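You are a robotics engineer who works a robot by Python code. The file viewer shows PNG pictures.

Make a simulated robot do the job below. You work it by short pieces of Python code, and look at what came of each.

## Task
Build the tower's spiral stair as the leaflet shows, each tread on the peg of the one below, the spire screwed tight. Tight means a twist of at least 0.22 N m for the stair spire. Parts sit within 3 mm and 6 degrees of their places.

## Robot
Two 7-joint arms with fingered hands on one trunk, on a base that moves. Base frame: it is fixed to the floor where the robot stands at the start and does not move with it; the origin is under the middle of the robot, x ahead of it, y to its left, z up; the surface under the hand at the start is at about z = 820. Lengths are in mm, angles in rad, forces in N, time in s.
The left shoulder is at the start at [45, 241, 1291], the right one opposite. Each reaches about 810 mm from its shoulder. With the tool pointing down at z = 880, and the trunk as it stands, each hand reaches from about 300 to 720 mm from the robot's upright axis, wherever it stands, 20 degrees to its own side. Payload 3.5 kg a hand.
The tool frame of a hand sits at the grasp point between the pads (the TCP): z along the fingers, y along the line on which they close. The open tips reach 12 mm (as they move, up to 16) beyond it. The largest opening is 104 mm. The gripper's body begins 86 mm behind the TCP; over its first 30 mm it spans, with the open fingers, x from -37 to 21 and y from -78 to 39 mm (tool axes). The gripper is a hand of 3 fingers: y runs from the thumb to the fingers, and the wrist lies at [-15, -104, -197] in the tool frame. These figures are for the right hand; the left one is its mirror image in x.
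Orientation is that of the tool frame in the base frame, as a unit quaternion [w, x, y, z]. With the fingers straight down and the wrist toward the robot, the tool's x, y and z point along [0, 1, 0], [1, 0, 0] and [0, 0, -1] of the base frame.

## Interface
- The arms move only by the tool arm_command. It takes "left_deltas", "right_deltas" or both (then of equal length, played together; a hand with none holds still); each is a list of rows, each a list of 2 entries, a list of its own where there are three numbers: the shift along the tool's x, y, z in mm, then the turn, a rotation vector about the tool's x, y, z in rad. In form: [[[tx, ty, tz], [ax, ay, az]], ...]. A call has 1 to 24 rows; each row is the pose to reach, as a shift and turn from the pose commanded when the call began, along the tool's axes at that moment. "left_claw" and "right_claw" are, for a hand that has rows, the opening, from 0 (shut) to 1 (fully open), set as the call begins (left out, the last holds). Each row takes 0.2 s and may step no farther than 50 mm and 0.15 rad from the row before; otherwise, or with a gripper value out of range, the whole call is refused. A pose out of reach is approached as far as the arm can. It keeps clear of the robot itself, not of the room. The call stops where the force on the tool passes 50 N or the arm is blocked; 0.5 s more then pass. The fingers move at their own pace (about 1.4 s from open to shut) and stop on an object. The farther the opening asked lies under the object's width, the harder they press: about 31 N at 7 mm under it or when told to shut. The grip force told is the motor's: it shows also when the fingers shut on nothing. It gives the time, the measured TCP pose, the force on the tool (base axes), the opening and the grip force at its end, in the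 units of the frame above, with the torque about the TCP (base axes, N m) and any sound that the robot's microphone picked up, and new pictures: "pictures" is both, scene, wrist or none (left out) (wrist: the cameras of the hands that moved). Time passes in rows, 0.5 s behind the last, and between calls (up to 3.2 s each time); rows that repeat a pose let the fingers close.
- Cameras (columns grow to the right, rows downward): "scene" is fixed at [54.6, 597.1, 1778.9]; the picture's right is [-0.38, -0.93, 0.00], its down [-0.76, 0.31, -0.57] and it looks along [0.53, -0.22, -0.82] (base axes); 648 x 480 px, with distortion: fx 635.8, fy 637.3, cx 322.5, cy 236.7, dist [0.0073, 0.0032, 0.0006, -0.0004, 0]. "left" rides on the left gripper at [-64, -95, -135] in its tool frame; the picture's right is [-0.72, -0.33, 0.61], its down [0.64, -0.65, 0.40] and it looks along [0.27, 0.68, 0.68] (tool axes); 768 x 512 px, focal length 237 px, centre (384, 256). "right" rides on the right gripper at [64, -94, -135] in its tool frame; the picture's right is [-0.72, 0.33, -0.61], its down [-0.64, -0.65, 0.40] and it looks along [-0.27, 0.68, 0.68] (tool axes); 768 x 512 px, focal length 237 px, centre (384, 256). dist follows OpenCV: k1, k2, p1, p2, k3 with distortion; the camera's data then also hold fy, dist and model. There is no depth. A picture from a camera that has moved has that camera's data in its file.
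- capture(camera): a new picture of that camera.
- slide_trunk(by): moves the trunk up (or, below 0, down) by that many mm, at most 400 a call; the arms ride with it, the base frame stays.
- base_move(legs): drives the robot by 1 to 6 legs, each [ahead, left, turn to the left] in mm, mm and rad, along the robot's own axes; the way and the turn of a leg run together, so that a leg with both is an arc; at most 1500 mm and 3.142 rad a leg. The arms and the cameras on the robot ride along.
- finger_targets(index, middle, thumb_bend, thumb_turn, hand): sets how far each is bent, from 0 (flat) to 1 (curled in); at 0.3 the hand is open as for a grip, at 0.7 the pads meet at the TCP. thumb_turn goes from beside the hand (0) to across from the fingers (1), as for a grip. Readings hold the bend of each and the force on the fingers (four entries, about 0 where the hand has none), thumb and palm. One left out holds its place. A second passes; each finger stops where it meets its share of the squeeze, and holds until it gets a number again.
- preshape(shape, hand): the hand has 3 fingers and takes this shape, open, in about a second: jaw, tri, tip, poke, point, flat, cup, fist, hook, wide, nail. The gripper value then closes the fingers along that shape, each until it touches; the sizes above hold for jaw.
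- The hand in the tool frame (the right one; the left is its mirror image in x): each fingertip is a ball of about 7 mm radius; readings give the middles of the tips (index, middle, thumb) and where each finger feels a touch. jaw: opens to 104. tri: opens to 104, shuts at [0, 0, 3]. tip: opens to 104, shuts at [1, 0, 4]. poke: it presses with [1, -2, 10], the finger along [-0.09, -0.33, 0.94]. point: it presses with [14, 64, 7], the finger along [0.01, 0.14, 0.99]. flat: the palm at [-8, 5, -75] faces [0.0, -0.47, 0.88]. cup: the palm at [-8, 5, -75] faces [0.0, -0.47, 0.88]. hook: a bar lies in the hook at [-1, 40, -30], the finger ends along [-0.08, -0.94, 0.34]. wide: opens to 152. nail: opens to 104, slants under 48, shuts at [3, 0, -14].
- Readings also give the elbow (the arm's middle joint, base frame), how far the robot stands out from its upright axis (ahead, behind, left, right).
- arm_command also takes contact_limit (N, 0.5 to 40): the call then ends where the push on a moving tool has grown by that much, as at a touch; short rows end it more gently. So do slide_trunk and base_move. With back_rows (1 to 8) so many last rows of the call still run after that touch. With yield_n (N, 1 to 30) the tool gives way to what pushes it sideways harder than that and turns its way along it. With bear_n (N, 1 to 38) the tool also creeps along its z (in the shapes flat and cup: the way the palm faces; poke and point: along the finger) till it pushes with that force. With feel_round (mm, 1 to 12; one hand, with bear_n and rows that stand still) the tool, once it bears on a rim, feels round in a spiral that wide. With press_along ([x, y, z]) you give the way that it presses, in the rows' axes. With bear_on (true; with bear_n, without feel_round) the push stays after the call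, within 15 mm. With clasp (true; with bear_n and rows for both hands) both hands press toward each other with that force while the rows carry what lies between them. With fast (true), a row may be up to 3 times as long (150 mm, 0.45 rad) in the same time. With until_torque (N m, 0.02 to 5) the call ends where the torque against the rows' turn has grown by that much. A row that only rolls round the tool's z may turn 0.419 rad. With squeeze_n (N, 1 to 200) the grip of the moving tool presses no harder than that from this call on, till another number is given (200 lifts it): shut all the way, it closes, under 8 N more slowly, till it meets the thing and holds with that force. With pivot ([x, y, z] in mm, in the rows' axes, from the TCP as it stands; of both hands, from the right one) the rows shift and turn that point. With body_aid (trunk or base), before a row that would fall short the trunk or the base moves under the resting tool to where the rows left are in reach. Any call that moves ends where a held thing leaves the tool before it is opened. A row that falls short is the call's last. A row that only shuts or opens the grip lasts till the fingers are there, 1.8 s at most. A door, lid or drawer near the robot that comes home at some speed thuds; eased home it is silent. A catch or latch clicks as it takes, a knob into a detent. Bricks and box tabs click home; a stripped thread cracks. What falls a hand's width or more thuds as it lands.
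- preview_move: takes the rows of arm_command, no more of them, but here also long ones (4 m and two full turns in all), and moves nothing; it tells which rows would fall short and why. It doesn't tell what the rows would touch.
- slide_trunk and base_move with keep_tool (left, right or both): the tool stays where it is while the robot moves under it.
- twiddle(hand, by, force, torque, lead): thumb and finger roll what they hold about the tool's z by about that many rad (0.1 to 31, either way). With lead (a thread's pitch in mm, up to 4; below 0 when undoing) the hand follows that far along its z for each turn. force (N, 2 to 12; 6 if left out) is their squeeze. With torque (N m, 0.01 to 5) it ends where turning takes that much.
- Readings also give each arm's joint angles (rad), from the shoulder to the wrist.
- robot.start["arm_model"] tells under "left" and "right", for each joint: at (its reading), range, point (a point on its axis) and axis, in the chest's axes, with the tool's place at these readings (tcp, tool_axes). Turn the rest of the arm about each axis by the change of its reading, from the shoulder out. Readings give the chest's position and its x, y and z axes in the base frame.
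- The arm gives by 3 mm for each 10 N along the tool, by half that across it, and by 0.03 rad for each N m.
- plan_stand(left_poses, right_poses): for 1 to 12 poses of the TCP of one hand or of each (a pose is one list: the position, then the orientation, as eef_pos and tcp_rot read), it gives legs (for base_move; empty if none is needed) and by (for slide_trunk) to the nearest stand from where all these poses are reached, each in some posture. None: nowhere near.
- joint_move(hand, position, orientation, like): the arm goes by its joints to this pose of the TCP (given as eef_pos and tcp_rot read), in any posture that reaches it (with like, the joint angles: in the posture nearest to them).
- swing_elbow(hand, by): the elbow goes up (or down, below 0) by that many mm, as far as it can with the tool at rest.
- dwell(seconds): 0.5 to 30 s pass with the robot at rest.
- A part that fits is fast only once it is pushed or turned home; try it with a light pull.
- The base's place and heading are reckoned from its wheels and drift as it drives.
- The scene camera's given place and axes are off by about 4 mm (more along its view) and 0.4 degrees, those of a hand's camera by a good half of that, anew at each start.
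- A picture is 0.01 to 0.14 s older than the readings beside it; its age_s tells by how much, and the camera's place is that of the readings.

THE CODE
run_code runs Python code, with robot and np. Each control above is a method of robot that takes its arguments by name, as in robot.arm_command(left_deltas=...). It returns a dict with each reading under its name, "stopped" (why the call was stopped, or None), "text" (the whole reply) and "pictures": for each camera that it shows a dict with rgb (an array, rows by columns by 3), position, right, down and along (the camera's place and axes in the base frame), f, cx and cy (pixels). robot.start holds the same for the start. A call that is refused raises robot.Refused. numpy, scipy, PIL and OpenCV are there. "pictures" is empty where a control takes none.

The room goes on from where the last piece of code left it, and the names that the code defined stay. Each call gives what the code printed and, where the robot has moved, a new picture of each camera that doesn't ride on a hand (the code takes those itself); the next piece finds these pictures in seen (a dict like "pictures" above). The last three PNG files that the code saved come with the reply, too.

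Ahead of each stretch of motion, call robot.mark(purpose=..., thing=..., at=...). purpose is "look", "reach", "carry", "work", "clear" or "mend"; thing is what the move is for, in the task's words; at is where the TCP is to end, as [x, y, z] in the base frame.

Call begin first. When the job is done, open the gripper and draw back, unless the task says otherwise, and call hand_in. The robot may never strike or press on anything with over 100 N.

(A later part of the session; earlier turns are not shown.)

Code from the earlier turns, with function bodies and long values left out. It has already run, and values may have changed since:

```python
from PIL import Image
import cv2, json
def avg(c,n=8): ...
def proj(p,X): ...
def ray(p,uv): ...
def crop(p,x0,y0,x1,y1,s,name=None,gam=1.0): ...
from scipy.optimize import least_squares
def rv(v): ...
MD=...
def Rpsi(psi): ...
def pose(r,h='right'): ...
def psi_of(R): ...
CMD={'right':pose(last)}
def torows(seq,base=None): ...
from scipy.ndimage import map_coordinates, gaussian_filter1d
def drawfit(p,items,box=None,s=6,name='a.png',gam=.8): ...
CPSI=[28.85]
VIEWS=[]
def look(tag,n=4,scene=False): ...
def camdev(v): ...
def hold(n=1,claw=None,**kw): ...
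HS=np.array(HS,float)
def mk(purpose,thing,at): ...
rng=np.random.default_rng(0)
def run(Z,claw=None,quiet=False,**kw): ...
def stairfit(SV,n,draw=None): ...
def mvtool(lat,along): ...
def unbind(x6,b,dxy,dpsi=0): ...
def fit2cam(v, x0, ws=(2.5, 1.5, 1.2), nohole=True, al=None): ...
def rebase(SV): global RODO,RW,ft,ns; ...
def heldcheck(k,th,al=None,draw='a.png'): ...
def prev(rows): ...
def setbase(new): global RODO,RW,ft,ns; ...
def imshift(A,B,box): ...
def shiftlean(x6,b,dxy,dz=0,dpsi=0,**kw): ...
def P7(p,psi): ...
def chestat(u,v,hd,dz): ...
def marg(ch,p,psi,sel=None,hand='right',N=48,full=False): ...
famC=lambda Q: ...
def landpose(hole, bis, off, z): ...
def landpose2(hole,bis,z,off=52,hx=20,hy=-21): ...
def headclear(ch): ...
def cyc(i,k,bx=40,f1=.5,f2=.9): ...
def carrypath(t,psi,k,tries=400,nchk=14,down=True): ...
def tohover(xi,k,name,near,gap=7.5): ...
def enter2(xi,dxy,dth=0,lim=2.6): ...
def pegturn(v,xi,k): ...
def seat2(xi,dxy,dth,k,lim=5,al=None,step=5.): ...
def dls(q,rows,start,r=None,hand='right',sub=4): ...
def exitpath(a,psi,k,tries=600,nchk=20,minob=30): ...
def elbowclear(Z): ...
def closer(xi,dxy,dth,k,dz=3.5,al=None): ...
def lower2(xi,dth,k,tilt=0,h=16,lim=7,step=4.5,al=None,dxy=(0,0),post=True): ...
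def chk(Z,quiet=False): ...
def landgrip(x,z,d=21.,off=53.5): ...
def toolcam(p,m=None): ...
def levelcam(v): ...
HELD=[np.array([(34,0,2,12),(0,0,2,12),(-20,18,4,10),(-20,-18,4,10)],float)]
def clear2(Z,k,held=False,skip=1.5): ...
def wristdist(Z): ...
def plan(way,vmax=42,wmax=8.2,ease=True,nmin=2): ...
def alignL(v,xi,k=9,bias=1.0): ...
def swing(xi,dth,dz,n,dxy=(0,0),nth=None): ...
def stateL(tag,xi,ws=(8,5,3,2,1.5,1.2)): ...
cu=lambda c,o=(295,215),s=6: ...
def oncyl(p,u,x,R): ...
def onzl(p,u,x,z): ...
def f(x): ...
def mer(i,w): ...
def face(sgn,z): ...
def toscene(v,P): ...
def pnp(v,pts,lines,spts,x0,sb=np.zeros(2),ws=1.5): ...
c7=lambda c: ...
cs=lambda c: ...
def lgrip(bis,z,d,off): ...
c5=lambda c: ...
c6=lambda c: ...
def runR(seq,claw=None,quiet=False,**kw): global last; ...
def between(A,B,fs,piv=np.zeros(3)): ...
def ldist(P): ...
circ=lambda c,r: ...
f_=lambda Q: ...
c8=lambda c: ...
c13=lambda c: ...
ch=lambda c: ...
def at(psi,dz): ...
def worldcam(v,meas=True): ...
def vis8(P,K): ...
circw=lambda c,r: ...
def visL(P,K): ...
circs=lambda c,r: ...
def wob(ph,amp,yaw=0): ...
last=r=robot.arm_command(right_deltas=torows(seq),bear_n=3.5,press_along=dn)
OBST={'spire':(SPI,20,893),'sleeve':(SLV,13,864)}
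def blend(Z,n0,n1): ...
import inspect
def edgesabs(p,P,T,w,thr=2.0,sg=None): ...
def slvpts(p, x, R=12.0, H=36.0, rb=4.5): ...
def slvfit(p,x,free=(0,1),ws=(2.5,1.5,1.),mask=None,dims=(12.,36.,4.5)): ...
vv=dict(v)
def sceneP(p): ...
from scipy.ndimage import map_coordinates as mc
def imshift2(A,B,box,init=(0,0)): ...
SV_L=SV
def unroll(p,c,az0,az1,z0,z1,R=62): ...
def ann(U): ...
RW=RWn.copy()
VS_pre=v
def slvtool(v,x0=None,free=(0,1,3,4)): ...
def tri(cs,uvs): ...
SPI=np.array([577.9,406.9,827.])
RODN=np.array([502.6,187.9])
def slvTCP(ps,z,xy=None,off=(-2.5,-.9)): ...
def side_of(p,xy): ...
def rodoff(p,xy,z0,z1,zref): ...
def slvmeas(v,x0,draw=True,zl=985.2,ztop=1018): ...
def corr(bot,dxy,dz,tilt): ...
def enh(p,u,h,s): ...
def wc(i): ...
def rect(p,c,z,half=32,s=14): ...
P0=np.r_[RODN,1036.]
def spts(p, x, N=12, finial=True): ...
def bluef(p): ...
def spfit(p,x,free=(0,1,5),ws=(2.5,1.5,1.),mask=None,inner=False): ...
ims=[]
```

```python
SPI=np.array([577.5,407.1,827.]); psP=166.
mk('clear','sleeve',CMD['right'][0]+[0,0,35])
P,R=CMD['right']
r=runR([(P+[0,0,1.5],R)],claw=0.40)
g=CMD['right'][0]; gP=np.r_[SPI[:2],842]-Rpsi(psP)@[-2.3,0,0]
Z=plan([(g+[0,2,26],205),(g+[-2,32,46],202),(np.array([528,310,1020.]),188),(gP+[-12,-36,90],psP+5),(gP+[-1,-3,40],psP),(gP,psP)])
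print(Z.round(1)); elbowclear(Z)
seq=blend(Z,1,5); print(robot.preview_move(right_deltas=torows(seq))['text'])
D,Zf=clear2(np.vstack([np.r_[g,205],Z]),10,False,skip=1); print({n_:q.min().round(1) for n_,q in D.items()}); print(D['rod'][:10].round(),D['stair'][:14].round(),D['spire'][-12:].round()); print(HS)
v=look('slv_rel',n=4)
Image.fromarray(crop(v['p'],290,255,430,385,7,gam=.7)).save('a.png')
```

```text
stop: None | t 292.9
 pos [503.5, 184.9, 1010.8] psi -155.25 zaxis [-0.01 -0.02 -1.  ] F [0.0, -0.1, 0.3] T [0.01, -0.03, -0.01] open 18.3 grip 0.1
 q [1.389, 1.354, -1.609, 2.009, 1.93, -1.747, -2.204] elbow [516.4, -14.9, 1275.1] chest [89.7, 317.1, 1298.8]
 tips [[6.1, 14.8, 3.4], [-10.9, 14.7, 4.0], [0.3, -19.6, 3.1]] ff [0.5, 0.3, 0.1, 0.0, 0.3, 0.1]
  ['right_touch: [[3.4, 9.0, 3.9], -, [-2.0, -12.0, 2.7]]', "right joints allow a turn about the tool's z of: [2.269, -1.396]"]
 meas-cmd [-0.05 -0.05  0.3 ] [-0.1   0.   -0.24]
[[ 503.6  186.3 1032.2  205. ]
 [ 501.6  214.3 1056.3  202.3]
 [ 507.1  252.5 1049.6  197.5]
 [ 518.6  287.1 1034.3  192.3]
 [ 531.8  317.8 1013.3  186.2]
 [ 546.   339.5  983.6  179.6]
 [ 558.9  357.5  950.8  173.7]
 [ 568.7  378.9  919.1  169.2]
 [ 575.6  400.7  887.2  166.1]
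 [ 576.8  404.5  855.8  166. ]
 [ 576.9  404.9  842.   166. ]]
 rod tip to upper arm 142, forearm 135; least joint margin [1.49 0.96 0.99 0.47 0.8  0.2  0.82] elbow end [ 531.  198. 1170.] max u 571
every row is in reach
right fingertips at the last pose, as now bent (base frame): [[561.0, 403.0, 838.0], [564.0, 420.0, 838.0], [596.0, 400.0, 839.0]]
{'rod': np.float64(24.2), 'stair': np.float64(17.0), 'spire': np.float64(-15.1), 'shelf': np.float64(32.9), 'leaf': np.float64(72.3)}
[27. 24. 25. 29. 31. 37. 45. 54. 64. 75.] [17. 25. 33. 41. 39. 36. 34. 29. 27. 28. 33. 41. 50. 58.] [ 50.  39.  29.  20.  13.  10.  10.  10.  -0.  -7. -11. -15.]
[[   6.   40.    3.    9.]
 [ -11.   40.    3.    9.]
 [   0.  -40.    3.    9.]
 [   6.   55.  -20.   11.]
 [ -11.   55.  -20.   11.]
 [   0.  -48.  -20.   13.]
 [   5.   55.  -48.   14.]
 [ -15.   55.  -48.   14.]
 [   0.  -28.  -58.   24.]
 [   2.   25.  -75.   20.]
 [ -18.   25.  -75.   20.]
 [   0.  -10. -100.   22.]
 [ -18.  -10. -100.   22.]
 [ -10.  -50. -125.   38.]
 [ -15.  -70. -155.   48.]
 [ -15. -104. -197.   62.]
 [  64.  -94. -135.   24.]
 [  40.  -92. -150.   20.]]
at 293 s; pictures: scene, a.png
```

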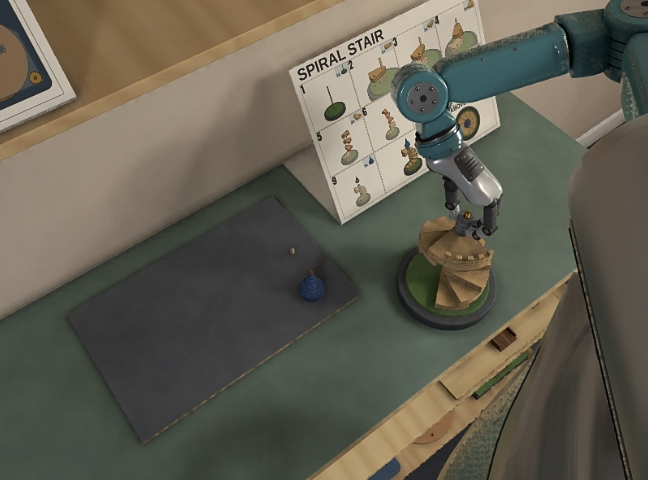

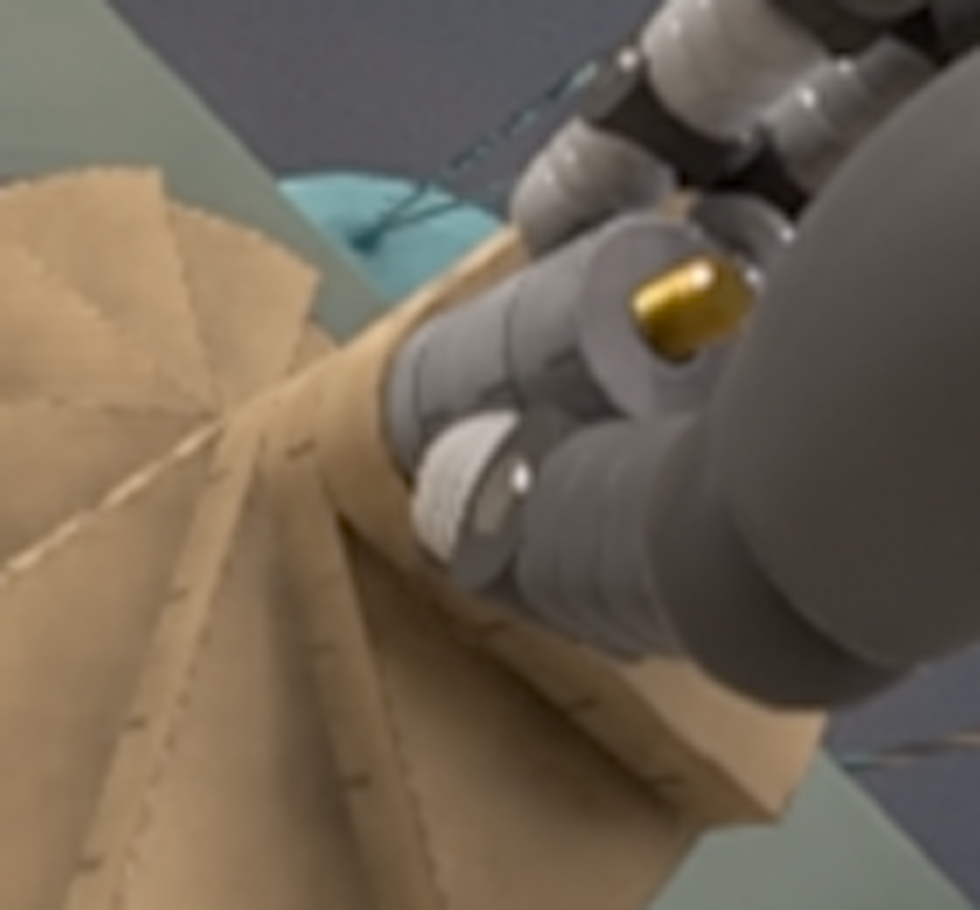

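```python
c_=robot.capture(camera='right'); print(c_.get('right_opening'),c_.get('clock'))
Z=plan([(g+[0,0,16],205),(g+[0,4,36],205),(g+[-2,32,48],202),(np.array([522,310,1016.]),187),(gP+[-14,-36,92],psP+5),(gP+[-1,-3,42],psP),(gP,psP)])
Z=np.vstack([np.r_[g+[0,0,6],205],Z]); print(Z.round(1))
seq=blend(Z,2,6); assert robot.preview_move(right_deltas=torows(seq))['text'].startswith('every')
D,Zf=clear2(np.vstack([np.r_[g,205],Z]),10,False,skip=1); print({n_:q.min().round(1) for n_,q in D.items()})
mk('reach','spire',gP)
r=runR(seq,claw=0.62,squeeze_n=10)
v=look('sp_pre',n=8); cw,Rw=worldcam(v); camdev(v)
x,inf=spfit(cw,[*SPI,0,0,16,22.0,13],(0,1,5)); print(x,inf['med'],inf['n'])
print('in tool',Rw.T@(x[:3]-CMD['right'][0]))
drawfit(cw,[(inf['uv'],(0,255,0)),(inf['e'],(255,0,0))],box=[305,235,465,385],s=8,name='a.png',gam=.6)
SV2=sceneP(avg('scene',10)); Image.fromarray(crop(SV2,410,195,510,295,11,gam=.8)).save('b.png')
```

```text
None None
[[ 503.6  185.  1016.5  205. ]
 [ 503.6  185.3 1032.5  205. ]
 [ 501.7  211.  1057.9  202.7]
 [ 504.9  249.9 1051.6  197.5]
 [ 513.4  284.6 1033.8  191.9]
 [ 524.4  315.6 1011.2  185.7]
 [ 540.1  338.6  982.6  179.2]
 [ 556.   357.8  951.3  173.5]
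 [ 567.8  379.9  920.2  169.1]
 [ 575.7  401.1  887.8  166. ]
 [ 576.8  404.5  856.   166. ]
 [ 576.9  404.9  842.   166. ]]
{'rod': np.float64(24.9), 'stair': np.float64(1.3), 'spire': np.float64(-15.3), 'shelf': np.float64(35.9), 'leaf': np.float64(72.2)}
stop: None | t 296.2
 pos [577.8, 404.6, 843.2] psi 165.87 zaxis [-0.  0. -1.] F [-0.3, -0.1, 0.6] T [0.0, -0.07, -0.01] open 64.2 grip 0.0
 q [1.133, 0.555, -1.543, 0.831, 2.033, -1.379, -2.091] elbow [526.9, 199.9, 1165.9] chest [89.7, 317.3, 1298.8]
 tips [[6.6, 38.9, 4.0], [-10.4, 38.7, 3.6], [-0.3, -40.1, 2.7]] ff [0.1, 0.0, 0.1, 0.0, 0.1, 0.1]
  ["right joints allow a turn about the tool's z of: [1.222, -1.222]"]
 meas-cmd [ 0.86 -0.27  1.2 ] [ 0.11  0.23 -0.13]
 cam-cmd [1.93 0.72 1.17] [ 0.1   0.02 -0.15]
[576.65 406.24 827.     0.     0.    14.75  22.    13.  ] 0.16015076685817947 26
in tool [-1.24  0.6  15.  ]
at 296 s; pictures: scene, a.png, b.png
```

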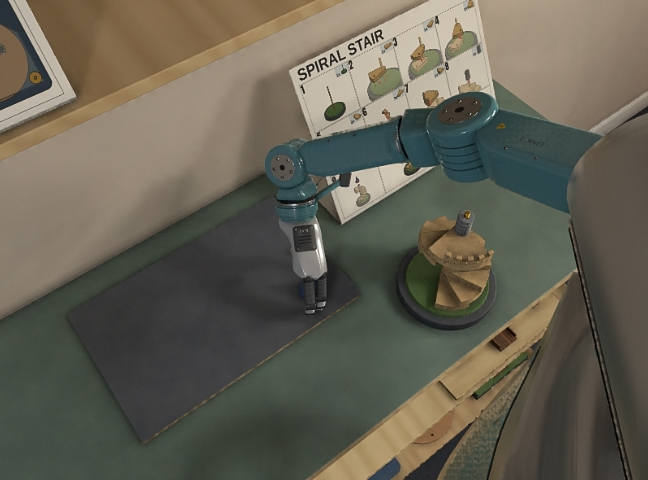

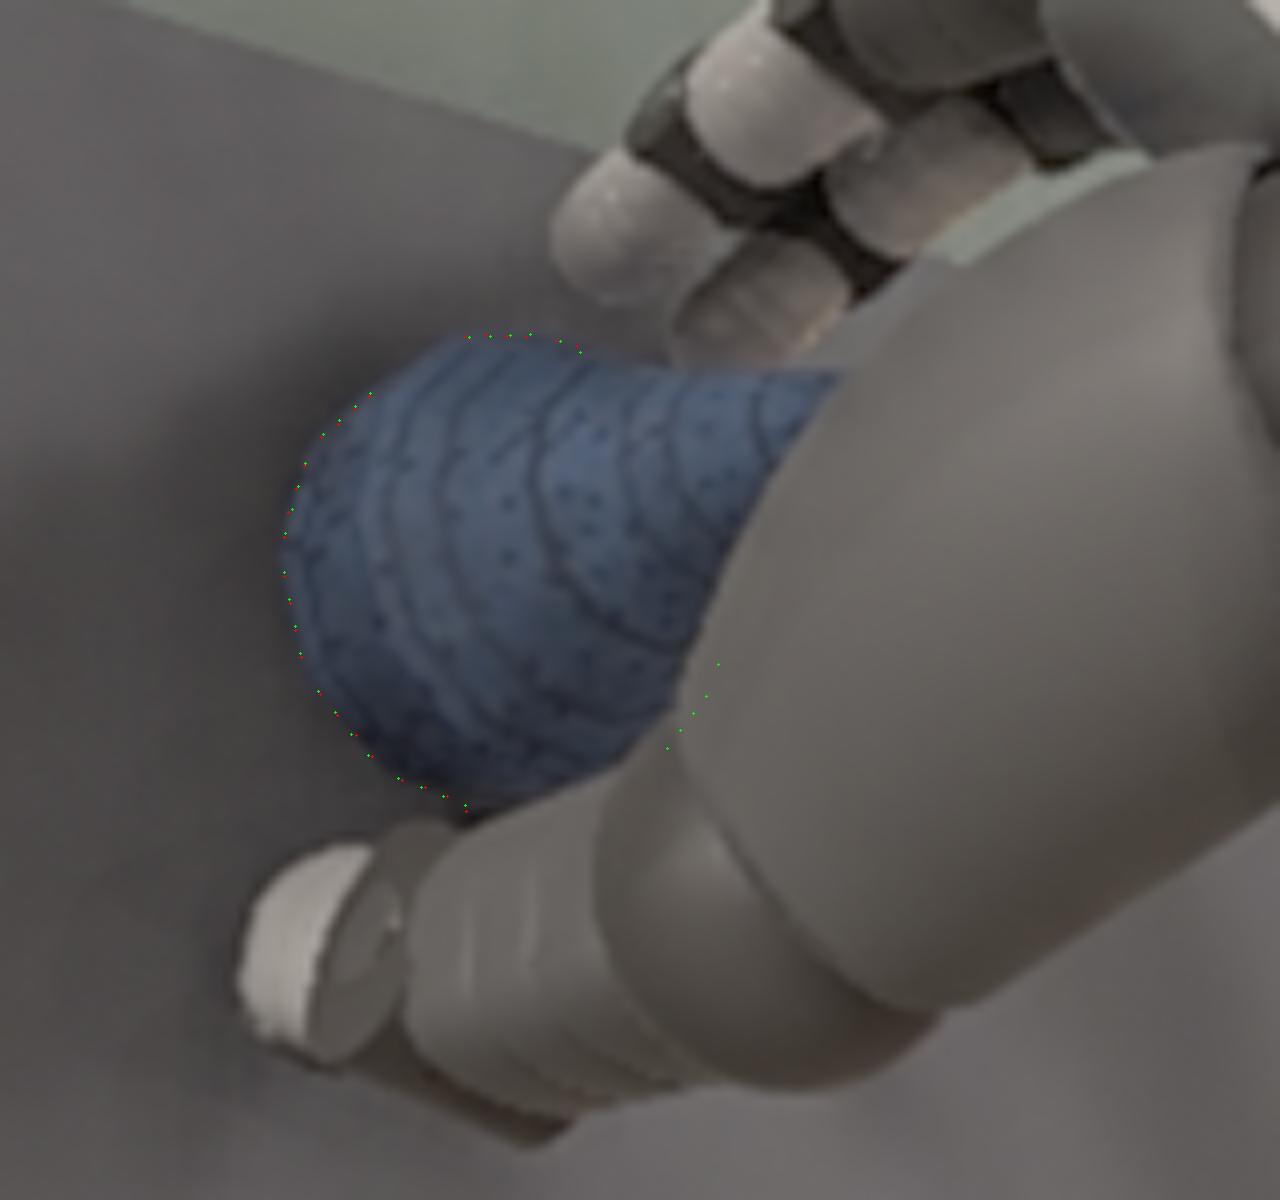

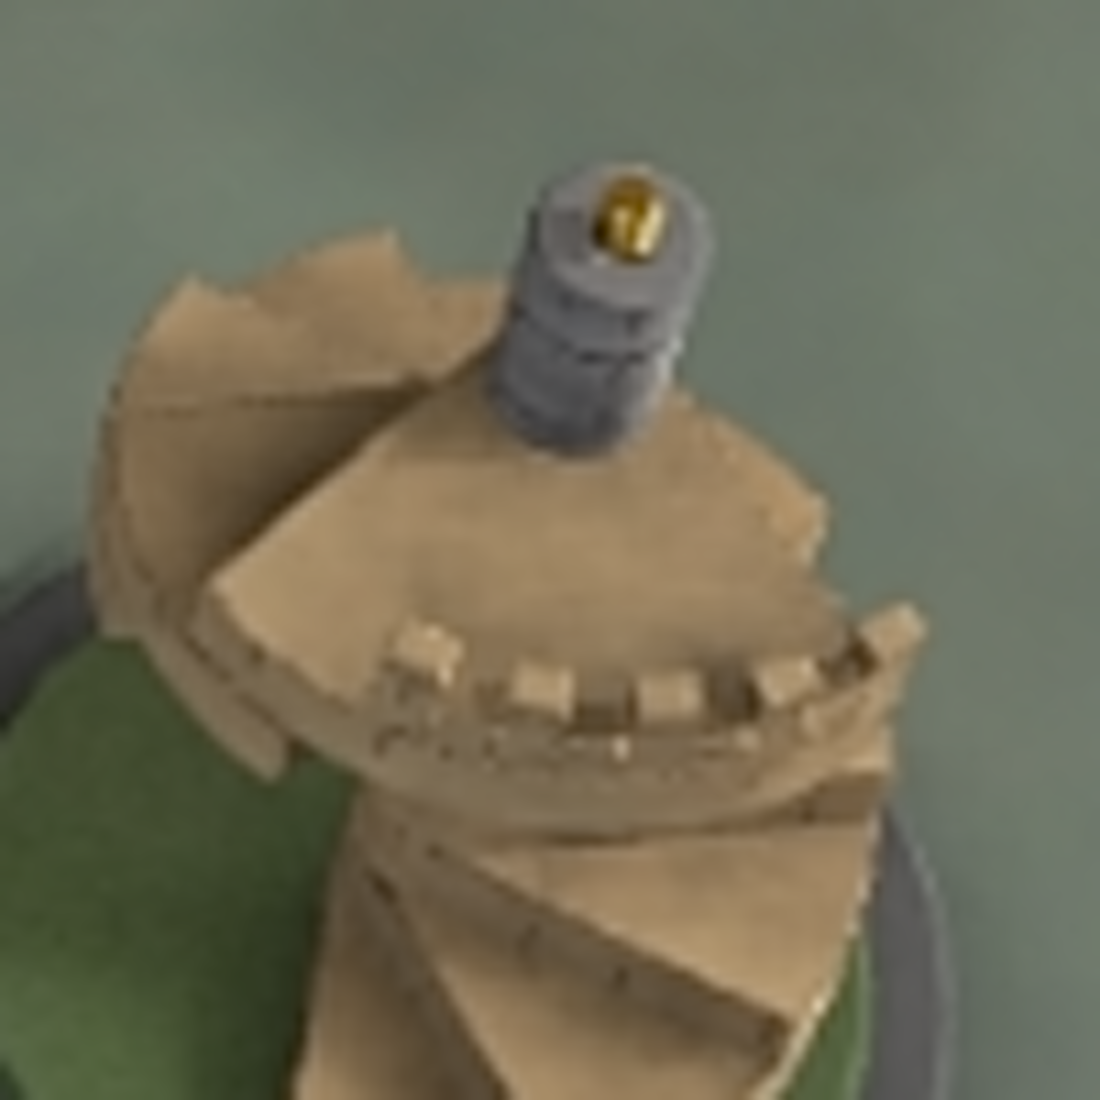

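```python
print('stair shift',imshift2(SV_L,SV2,(412,240,500,300)),imshift2(SV_L,SV2,(394,265,445,332)))
VP_pre=v
g=CMD['right'][0]; gP=g+Rpsi(psP)@[.4,1.6,0]+[0,0,-3.9]
r=run(np.array([np.r_[g*.4+gP*.6,psP-.6],np.r_[gP,psP-1]]),claw=0.5,contact_limit=3)
r=hold(3,claw=0.0,squeeze_n=7.5)
v=look('sp_grip',n=8); cw,Rw=worldcam(v); camdev(v)
def spmask(p):
    def m(P,K):
        uv=proj(p,P); thumb=np.array([[336,342],[340,325],[355,318],[372,316],[388,312],[392,295],[402,275],[470,275],[470,400],[336,400]],np.float32)
        return np.array([cv2.pointPolygonTest(thumb,(float(a),float(b)),True)<-1 for a,b in uv])
    return m
x,inf=spfit(cw,[*x[:3],0,0,15,22.0,13],(0,1,5),mask=spmask(cw)); print(x,inf['med'],inf['n'])
print('in tool',Rw.T@(x[:3]-CMD['right'][0]))
drawfit(cw,[(inf['uv'],(0,255,0)),(inf['e'],(255,0,0))],box=[305,235,465,385],s=8,name='a.png',gam=.6)
```

```text
stair shift [ 0.03  0.03  1.   -0.07] [ 0.01  0.01  1.01 -0.04]
stop: None | t 297.2
 pos [576.2, 406.0, 839.4] psi 165.05 zaxis [-0.  0. -1.] F [1.1, 0.3, 2.4] T [-0.05, -0.06, 0.02] open 50.7 grip 6.9
 q [1.126, 0.557, -1.541, 0.836, 2.032, -1.365, -2.079] elbow [526.1, 198.1, 1168.1] chest [89.6, 317.2, 1298.8]
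 tips [[6.8, 32.3, 4.2], [-11.3, 33.4, 3.8], [-0.4, -32.0, 2.8]] ff [0.3, 0.1, 0.0, 0.0, 2.0, 0.0]
  ['right_touch: [-, -, [4.2, -35.5, 11.4]]', "right joints allow a turn about the tool's z of: [1.222, -1.222]"]
 meas-cmd [0.91 1.13 1.3 ] [0.09 0.07 0.05]
stop: None | t 298.1
 pos [575.9, 406.0, 839.4] psi 165.05 zaxis [-0.  0. -1.] F [-0.3, -0.5, 2.9] T [-0.04, -0.03, -0.04] open 37.9 grip 7.1
 q [1.126, 0.555, -1.541, 0.836, 2.032, -1.365, -2.08] elbow [526.2, 199.2, 1166.1] chest [89.4, 317.2, 1298.8]
 tips [[7.7, 26.5, 3.6], [-10.8, 26.6, 4.5], [-0.9, -24.7, 3.0]] ff [4.3, 2.3, 0.0, 0.0, 7.7, 0.0]
  ['right_mean force: [0.01, -0.22, 1.87]', 'right_touch: [[5.7, 21.2, 3.4], [-7.6, 21.4, 5.8], [1.6, -21.7, 2.9]]', "right joints allow a turn about the tool's z of: [1.222, -1.222]"]
 meas-cmd [0.61 1.13 1.3 ] [0.09 0.07 0.05]
 cam-cmd [1.79 1.87 2.72] [ 0.03 -0.01  0.15]
[575.94 405.4  827.     0.     0.    12.83  22.    13.  ] 0.1455003985310324 18
in tool [-0.68 -0.49 11.1 ]
at 298 s; pictures: scene, a.png
```

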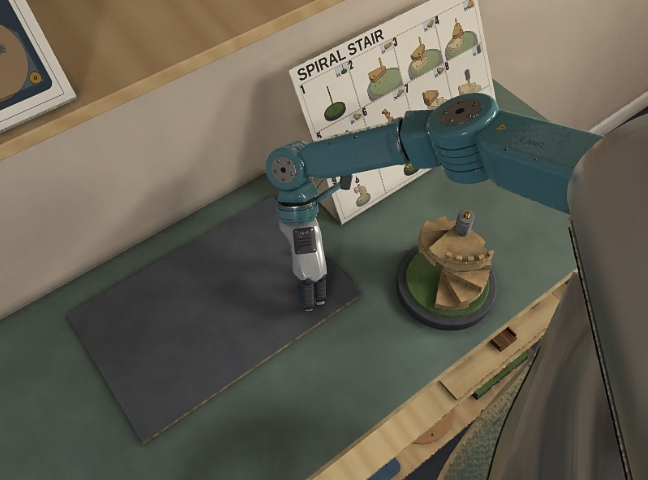

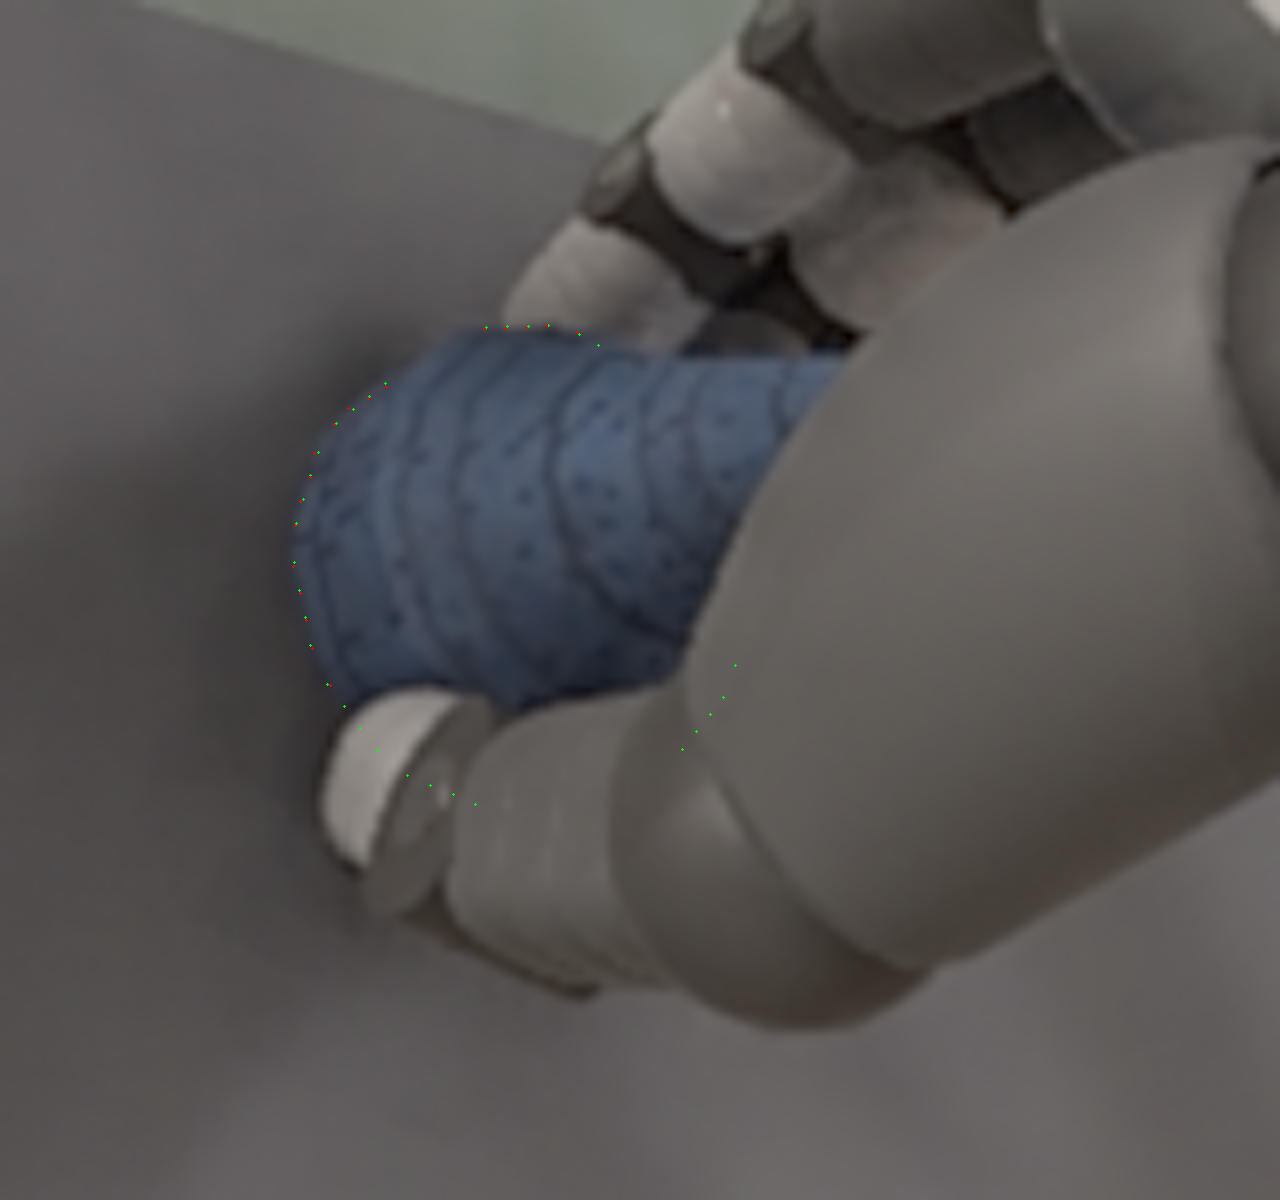

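```python
VP_grip=v
OBST.clear(); OBST['sleeve']=(np.r_[RODN,0],12,1021.5); OBST['dowel']=(np.array([660,400,0.]),5,852)
HELD[0]=np.array([[-1.3+18*np.cos(a),.4+18*np.sin(a),8.5,4.] for a in np.arange(0,6.28,.52)]+[[-1.3,.4,8.5,4.],[6,0,8.5,4],[-9,0,8.5,4],[-1,9,8.5,4],[-1,-9,8.5,4]])
g=CMD['right'][0]; p0=CPSI[0]; psT=240.
SOFF=np.array([-1.3,.4])
t=slvTCP(psT,1030+12.5+9,off=SOFF); c=[]; rej=np.zeros(4)
for it in range(500):
    bx=rng.uniform(-90,10); f1=rng.uniform(.3,.7); f2=rng.uniform(.8,.97); zf=rng.uniform(.6,.95); d=t-g; n=np.array([-d[1],d[0],0]); n/=np.linalg.norm(n)
    P=lambda a,b,z: np.r_[(g+a*d+b*n)[:2],z]
    Z=plan([(g+[0,0,22],p0),(P(.08,bx*.3,g[2]+75),p0+(psT-p0)*f1*.3),(P(.42,bx,g[2]+d[2]*zf),p0+(psT-p0)*f1),(P(.8,bx*.45,t[2]+12),p0+(psT-p0)*f2),(t+[0,0,10],psT),(t,psT)])
    D,Zf=clear2(np.vstack([np.r_[g,p0],Z]),10,True,skip=2.); far=np.linalg.norm(Zf[:,:2]-t[:2],axis=1)
    bad=np.array([(D['rod']<np.minimum(14,far*.6)).any(),D['stair'].min()<25,D['dowel'].min()<20,wristdist(Z).min()<300 or wristdist(Z).max()>572]); rej+=bad
    if bad.any(): continue
    L=np.linalg.norm(np.diff(Z[:,:3],axis=0),axis=1).sum()
    c.append((L+8*len(Z)+4*max(0,55-D['shelf'].min()),Z,{n_:int(q.min()) for n_,q in D.items()},int(wristdist(Z).min())))
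c.sort(key=lambda q:q[0]); print(rej,len(c),c[0][0],c[0][2:]); Z=c[0][1]; print(Z.round()); ec=elbowclear(Z); ok=chk(np.vstack([Z,[np.r_[t[:2],1033,psT]]]))
```

```text
[  0. 209.   0.   0.] 291 454.575436276572 ({'rod': 9, 'stair': 27, 'sleeve': 19, 'dowel': 55, 'shelf': 58, 'leaf': 103}, 316)
[[ 575.  405.  860.  165.]
 [ 565.  399.  894.  171.]
 [ 550.  391.  918.  179.]
 [ 530.  378.  942.  187.]
 [ 509.  362.  963.  195.]
 [ 494.  343.  984.  203.]
 [ 491.  321. 1007.  211.]
 [ 492.  293. 1036.  218.]
 [ 493.  260. 1059.  226.]
 [ 496.  223. 1063.  233.]
 [ 503.  191. 1062.  239.]
 [ 504.  188. 1052.  240.]]
 rod tip to upper arm 150, forearm 142; least joint margin [1.45 1.01 0.97 0.33 0.83 0.   0.5 ] elbow end [ 529.    8. 1281.] max u 573
13 rows: every row is in reach
at 298 s; pictures: scene
```

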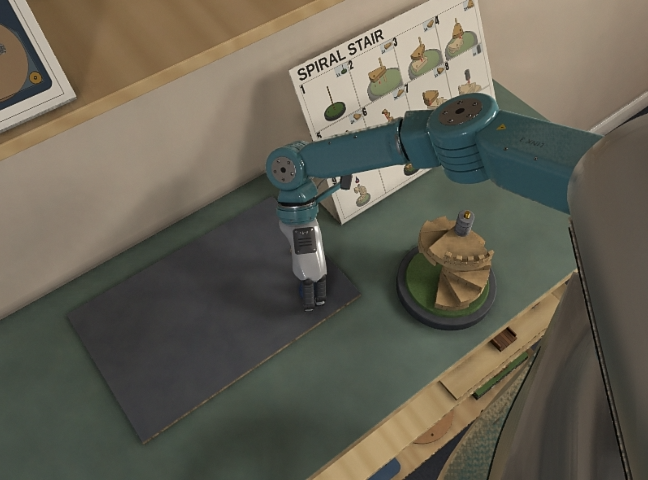

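```python
psT=232.; Z[:,3]=p0+(Z[:,3]-p0)*(psT-p0)/(240-p0); t2=slvTCP(psT,t[2],off=SOFF); Z[-3:,:3]+=(t2-t)
D,Zf=clear2(np.vstack([np.r_[g,p0],Z]),10,True,skip=2.); print({n_:int(q.min()) for n_,q in D.items()}); assert chk(Z) and D['shelf'].min()>35
mk('carry','spire',[*t2[:2],1040])
r=run(Z)
v=look('sp_hov',n=8); v['s']=avg('scene',10); camdev(v)
Image.fromarray(crop(v['p'],280,245,440,385,8,gam=.7)).save('a.png')
Image.fromarray(crop(v['s'],430,160,510,250,12,gam=.7)).save('b.png')
```

```text
{'rod': 9, 'stair': 29, 'sleeve': 19, 'dowel': 55, 'shelf': 53, 'leaf': 102}
12 rows: every row is in reach
stop: None | t 301.0
 pos [502.4, 187.1, 1052.5] psi -128.07 zaxis [ 0. -0. -1.] F [0.0, 0.1, -1.2] T [0.0, 0.03, 0.03] open 36.8 grip 7.8
 q [1.496, 1.299, -1.581, 2.154, 1.873, -1.972, -2.416] elbow [525.8, 0.6, 1282.5] chest [88.8, 317.7, 1298.1]
 tips [[5.9, 24.8, 3.8], [-10.8, 26.6, 4.5], [1.6, -26.1, 3.5]] ff [4.2, 1.9, 0.0, 0.0, 5.8, 0.1]
  ['right_touch: [[4.4, 21.0, 2.8], [-8.4, 20.4, 3.7], [1.8, -19.8, 1.0]]', "right joints allow a turn about the tool's z of: [2.793, -0.873]"]
 meas-cmd [-1.47 -0.31  1.  ] [ 0.    0.   -0.07]
 cam-cmd [0.12 0.62 3.18] [ 0.15 -0.01 -0.12]
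at 301 s; pictures: scene, a.png, b.png
```

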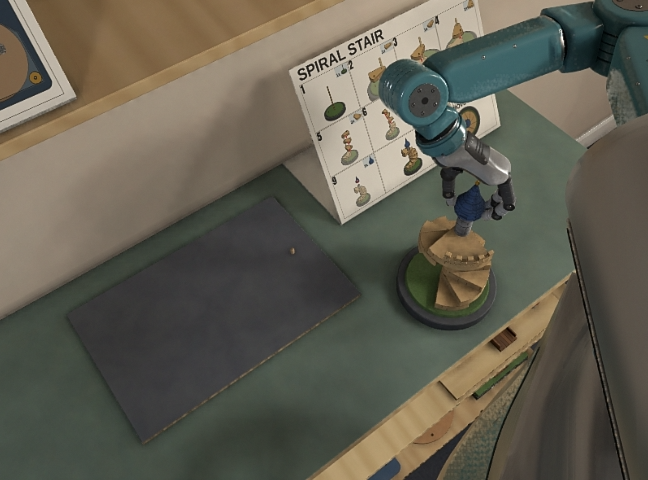

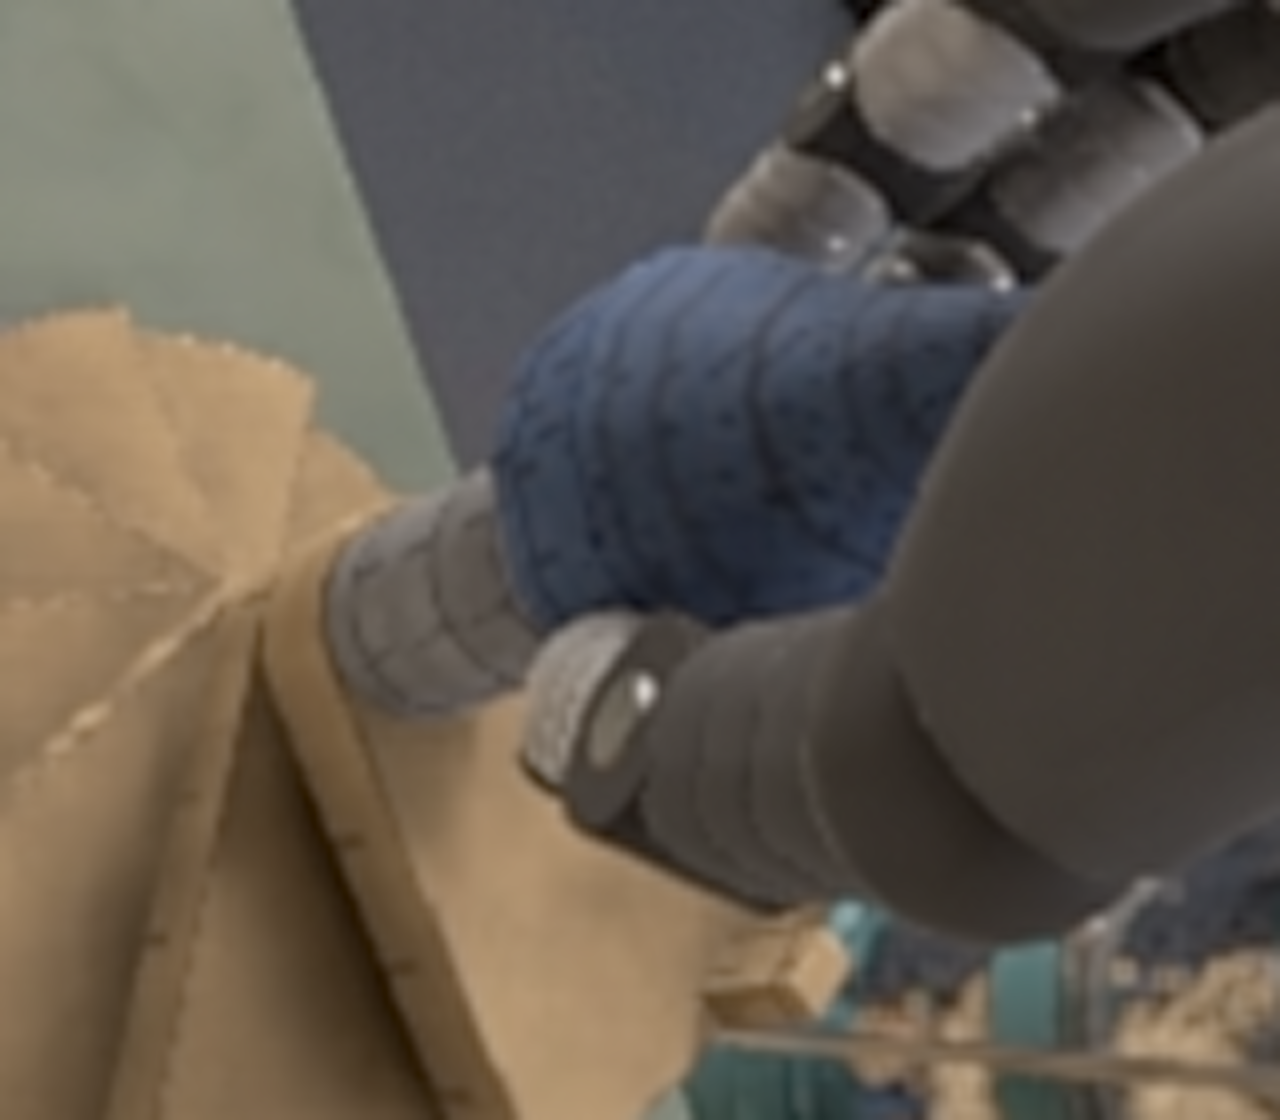

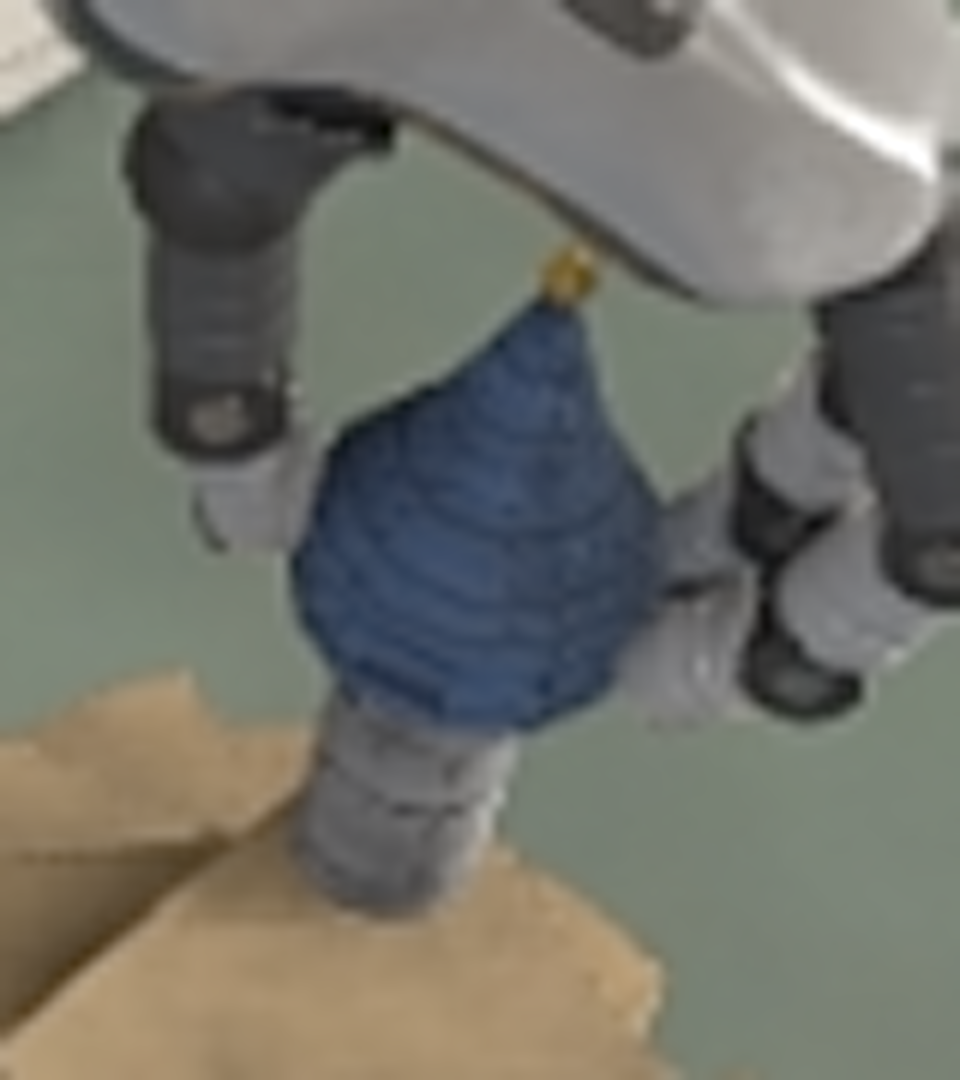

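```python
def bluecontour(p,uv0,half,excl=None,thr=9):
    x0,y0=int(uv0[0]-half),int(uv0[1]-half); x0=max(x0,0); y0=max(y0,0); im=p['rgb'][y0:y0+2*half,x0:x0+2*half].astype(np.float32); s=4
    big=cv2.resize(im,None,fx=s,fy=s,interpolation=cv2.INTER_CUBIC); b=(big[...,2]-big[...,0])/(big[...,2]+big[...,0]+20)*100
    m=(cv2.GaussianBlur(b,(0,0),2)>thr).astype(np.uint8); m=cv2.morphologyEx(m,cv2.MORPH_OPEN,np.ones((9,9),np.uint8))
    cs,_=cv2.findContours(m,cv2.RETR_EXTERNAL,cv2.CHAIN_APPROX_NONE); q=((uv0[0]-x0)*s,(uv0[1]-y0)*s)
    c=max(cs,key=lambda c:cv2.pointPolygonTest(c,(float(q[0]),float(q[1])),True))[:,0].astype(float)
    c=gaussian_filter1d(c,4,axis=0,mode='wrap'); t=np.roll(c,-3,0)-np.roll(c,3,0); n=np.stack([t[:,1],-t[:,0]],-1); n/=np.linalg.norm(n,axis=1)[:,None]
    c=((c+.5)/s-.5+[x0,y0])[::4]; n=n[::4]
    I=p['rgb'].astype(np.float32); ss=np.arange(-4,4.01,.25); XY=c[:,None]+ss[None,:,None]*n[:,None]
    V=np.stack([mc(I[...,k],[XY[...,1],XY[...,0]],order=3,mode='nearest') for k in range(3)],-1); G=gaussian_filter1d(V,2.,axis=1,order=1)*4
    d=np.sqrt((1.5*(G[...,2]-G[...,0]))**2+(.5*G.mean(-1))**2); dd=np.where(np.abs(ss)<=1.6,d,-1); i=dd.argmax(1); j=np.arange(len(i)); a,b_,c_=d[j,i-1],d[j,i],d[j,i+1]
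    e=c+(ss[i]+.25*np.clip((a-c_)/(2*(a-2*b_+c_)-1e-9),-1,1))[:,None]*n; ok=(b_>=a)&(b_>=c_)&(b_>2.5)
    if excl is not None: ok&=np.array([cv2.pointPolygonTest(np.array(excl,np.float32),(float(u),float(w)),True)<0 for u,w in e])
    return e[ok]
KZ=np.array([0,13,22,31,45,60.]); KR=np.array([22,22,17,12.5,8,3.3])
def rays(p,E): return np.array([ray(p,u) for u in E])
def silres(p,D,x,KR,KZ=KZ):
    M=rv([np.radians(x[3]),np.radians(x[4]),0])@rv([0,0,np.radians(x[5])]); o=M.T@(p['position']-x[:3]); d=D@M
    z=np.unique(np.r_[KZ,np.arange(0,KZ[-1],1.)]); Q=o[:2]+d[:,None,:2]*((z-o[2])[None,:,None]/d[:,None,2:3])
    a=(np.arctan2(Q[...,1],Q[...,0])%(np.pi/6))-np.pi/12; pr=np.hypot(Q[...,0],Q[...,1])*np.cos(a)/np.cos(np.pi/12)
    return (pr-np.interp(z,KZ,KR)).min(1)
TH_OPEN=[[330,345],[352,333],[362,333],[380,326],[387,318],[392,302],[407,279],[470,230],[470,400],[330,400]]
TH_GRIP=[[338,342],[340,325],[352,317],[372,316],[387,314],[392,298],[406,277],[470,230],[470,400],[338,400]]
data=[]
for w,ex in ((VS_pre,None),(vv,None),(VP_pre,TH_OPEN),(VIEWS[30],None)):
    p=worldcam(w)[0]; E=bluecontour(p,proj(p,np.r_[SPI[:2],848])[0],60,ex); data.append((p,E,rays(p,E)))
def fall(q):
    KZ_=KZ.copy(); KZ_[1]=q[5]; kr=np.r_[q[0],q[:5]]
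    return np.concatenate([silres(p,D,np.r_[q[7+2*i:9+2*i],827+(-1.2 if i==2 else 0),0,0,q[6]],kr,KZ_) for i,(p,E,D) in enumerate(data)])
s_=least_squares(fall,np.r_[KR[1:],13,15,np.tile(SPI[:2],4)],loss='cauchy',f_scale=.25); print(s_.x,np.median(np.abs(s_.fun)))
KRf=np.r_[s_.x[0],s_.x[:5]]; KZf=KZ.copy(); KZf[1]=s_.x[5]; PH0=s_.x[6]
ims=[];k0=0
for p,E,D in data:
    f_=s_.fun[k0:k0+len(E)]; k0+=len(E); ims.append(cv2.resize(drawfit(p,[(E[np.abs(f_)<.3],(0,255,0)),(E[np.abs(f_)>=.3],(255,0,0))],s=7,name=None,gam=.6),(600,600)))
Image.fromarray(np.vstack([np.hstack(ims[:2]),np.hstack(ims[2:])])).save('a.png')
```

```text
[ 22.05  16.54  11.51   6.59   1.4   13.15  15.21 577.39 407.1  578.34 407.68 576.   406.81 574.33 406.91] 0.10651316416389456
at 301 s; pictures: a.png
```

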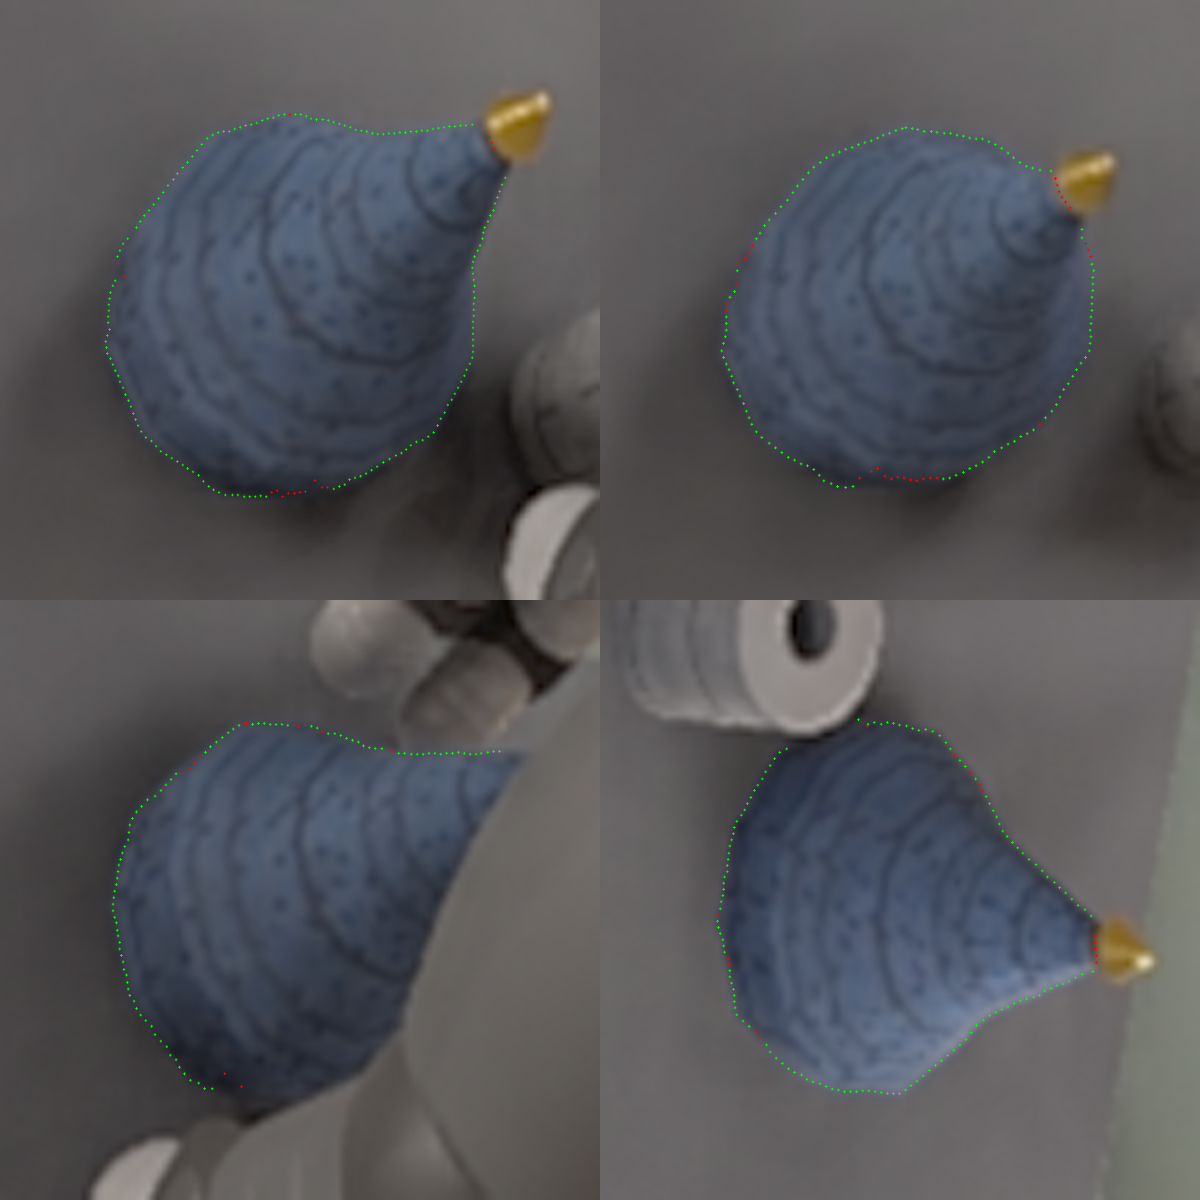

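```python
def spmeas(v,zb=12.5,ph=None,draw=True,hb=24,x0=None,thr=14):
    cw,Rw=worldcam(v); Pc=v['cmd'][0]; dz=pose(v['r'])[0][2]-Pc[2]; cw['position']=cw['position']+[0,0,dz]
    b0=Pc+[0,0,dz]+Rw@np.r_[SOFF,zb]; ps=psi_of(v['cmd'][1]); ph=ps+(13-165) if ph is None else ph
    E=bluecontour(cw,proj(cw,b0+[0,0,20])[0],55,TH_GRIP,thr=thr); D=rays(cw,E)
    S=sceneP(v['s']); off=np.r_[RW-RODN+[0,-.3],-2.]; Es=bluecontour(S,proj(S,b0+off+[0,0,20])[0],30,None,thr=thr); Ds=rays(S,Es)
    def f(q): return np.r_[silres(cw,D,np.r_[q[:2],b0[2],q[2:5]],KRf,KZf),silres(S,Ds,np.r_[q[5:7],b0[2]+off[2],q[2:5]],KRf+q[7],KZf)*.6]
    q=np.r_[b0[:2],0,0,ph,(b0+off)[:2],0]
    for fs in (1.,.25): s_=least_squares(f,q,loss='cauchy',f_scale=fs); q=s_.x
    def mk_(p,lim):
        def m(P,K):
            uv=proj(p,P); free=silres(p,rays(p,uv),np.r_[(q[:2] if p is cw else q[5:7]),b0[2]+(0 if p is cw else off[2]),q[2:5]],KRf,KZf)>1.2
            if p is cw: free&=np.array([cv2.pointPolygonTest(np.array(TH_GRIP,np.float32),(float(a),float(b)),True)<-1 for a,b in uv])
            return (K>=2)&free
        return m
    xs_,inf=slvfit(cw,np.r_[RODN,1021.3,0,0],(0,1),mask=mk_(cw,0),dims=(11.9,36.3,4.3),ws=(2.5,1.5,1.2))
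    xs2,inf2=slvfit(S,np.r_[RODN,1021.3,0,0]+np.r_[off,0,0],(0,1),mask=mk_(S,0),dims=(11.9,36.3,4.3),ws=(1.5,1.2))
    s1=side_of(cw,RODN)[:2]; s2=side_of(S,RW)[:2]; d1=q[:2]-xs_[:2]; d2=q[5:7]-xs2[:2]
    dd=np.linalg.solve(np.array([s1,s2]),[d1@s1,d2@s2])
    print('spire bottom',q[:2],'z %.1f'%b0[2],'tilt',q[2:4],'phase %.1f'%q[4],'dr %.2f'%q[7],'med %.2f'%np.median(np.abs(s_.fun)),'| in tool',Rw.T@(np.r_[q[:2],b0[2]-dz]-Pc))
    print('sleeve',xs_[:2],inf['n'],'scene',xs2[:2]-RW,inf2['n'],'| spire-sleeve: hand',d1,'scene',d2,'sides',dd)
    if draw:
        f1=s_.fun[:len(E)]; f2=s_.fun[len(E):]
        drawfit(cw,[(E[np.abs(f1)<.3],(0,255,0)),(E[np.abs(f1)>=.3],(255,0,0)),(inf['e'],(255,0,0)),(inf['uv'],(0,255,255))],s=9,name='a.png',gam=.7)
        drawfit(S,[(Es[np.abs(f2)<.3],(0,255,0)),(Es[np.abs(f2)>=.3],(255,0,0)),(inf2['e'],(255,0,0)),(inf2['uv'],(0,255,255))],s=12,name='b.png',gam=.7)
    return dict(bot=np.r_[q[:2],b0[2]-dz],tilt=q[2:4],ph=q[4],d1=d1,d2=d2,dd=dd,slv=xs_[:2])
o=spmeas(v)
# sleeve against rod tip while both were in view
Sx=SV2; xq,inf=slvfit(Sx,np.r_[RW+[0,-.3],1019.3,0,0],(0,1),dims=(11.9,36.3,4.3),mask=lambda P,K:K!=1,ws=(1.5,1.2)); print('free sleeve in scene',xq[:2]-RW,inf['med'])
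xq,inf=slvfit(Sx,np.r_[RW+[0,-.3],1019.3,0,0],(0,1),dims=(11.9,36.3,4.3),mask=lambda P,K:(K>=2)&(P[:,2]<1005),ws=(1.5,1.2)); print('its lower half',xq[:2]-RW,inf['med'])
print('rod line earlier',rodoff(SV_L,RW,990,1026,1028)[:3])
```

```text
spire bottom [503.19 187.72] z 1040.0 tilt [-0.26 -1.24] phase -278.0 dr -0.19 med 0.15 | in tool [-0.71  0.21 12.5 ]
sleeve [504.82 187.5 ] 31 scene [ 0.6  -0.74] 37 | spire-sleeve: hand [-1.63  0.22] scene [-1.26  0.08] sides [-1.46  0.27]
free sleeve in scene [ 0.38 -1.26] 0.3508289869241131
its lower half [ 0.68 -0.68] 0.18406824059049748
rod line earlier (array([0.67, 0.74, 0.  ]), np.float64(-0.49668332447683367), array([-0.03, -1.31]))
at 301 s; pictures: a.png, b.png
```

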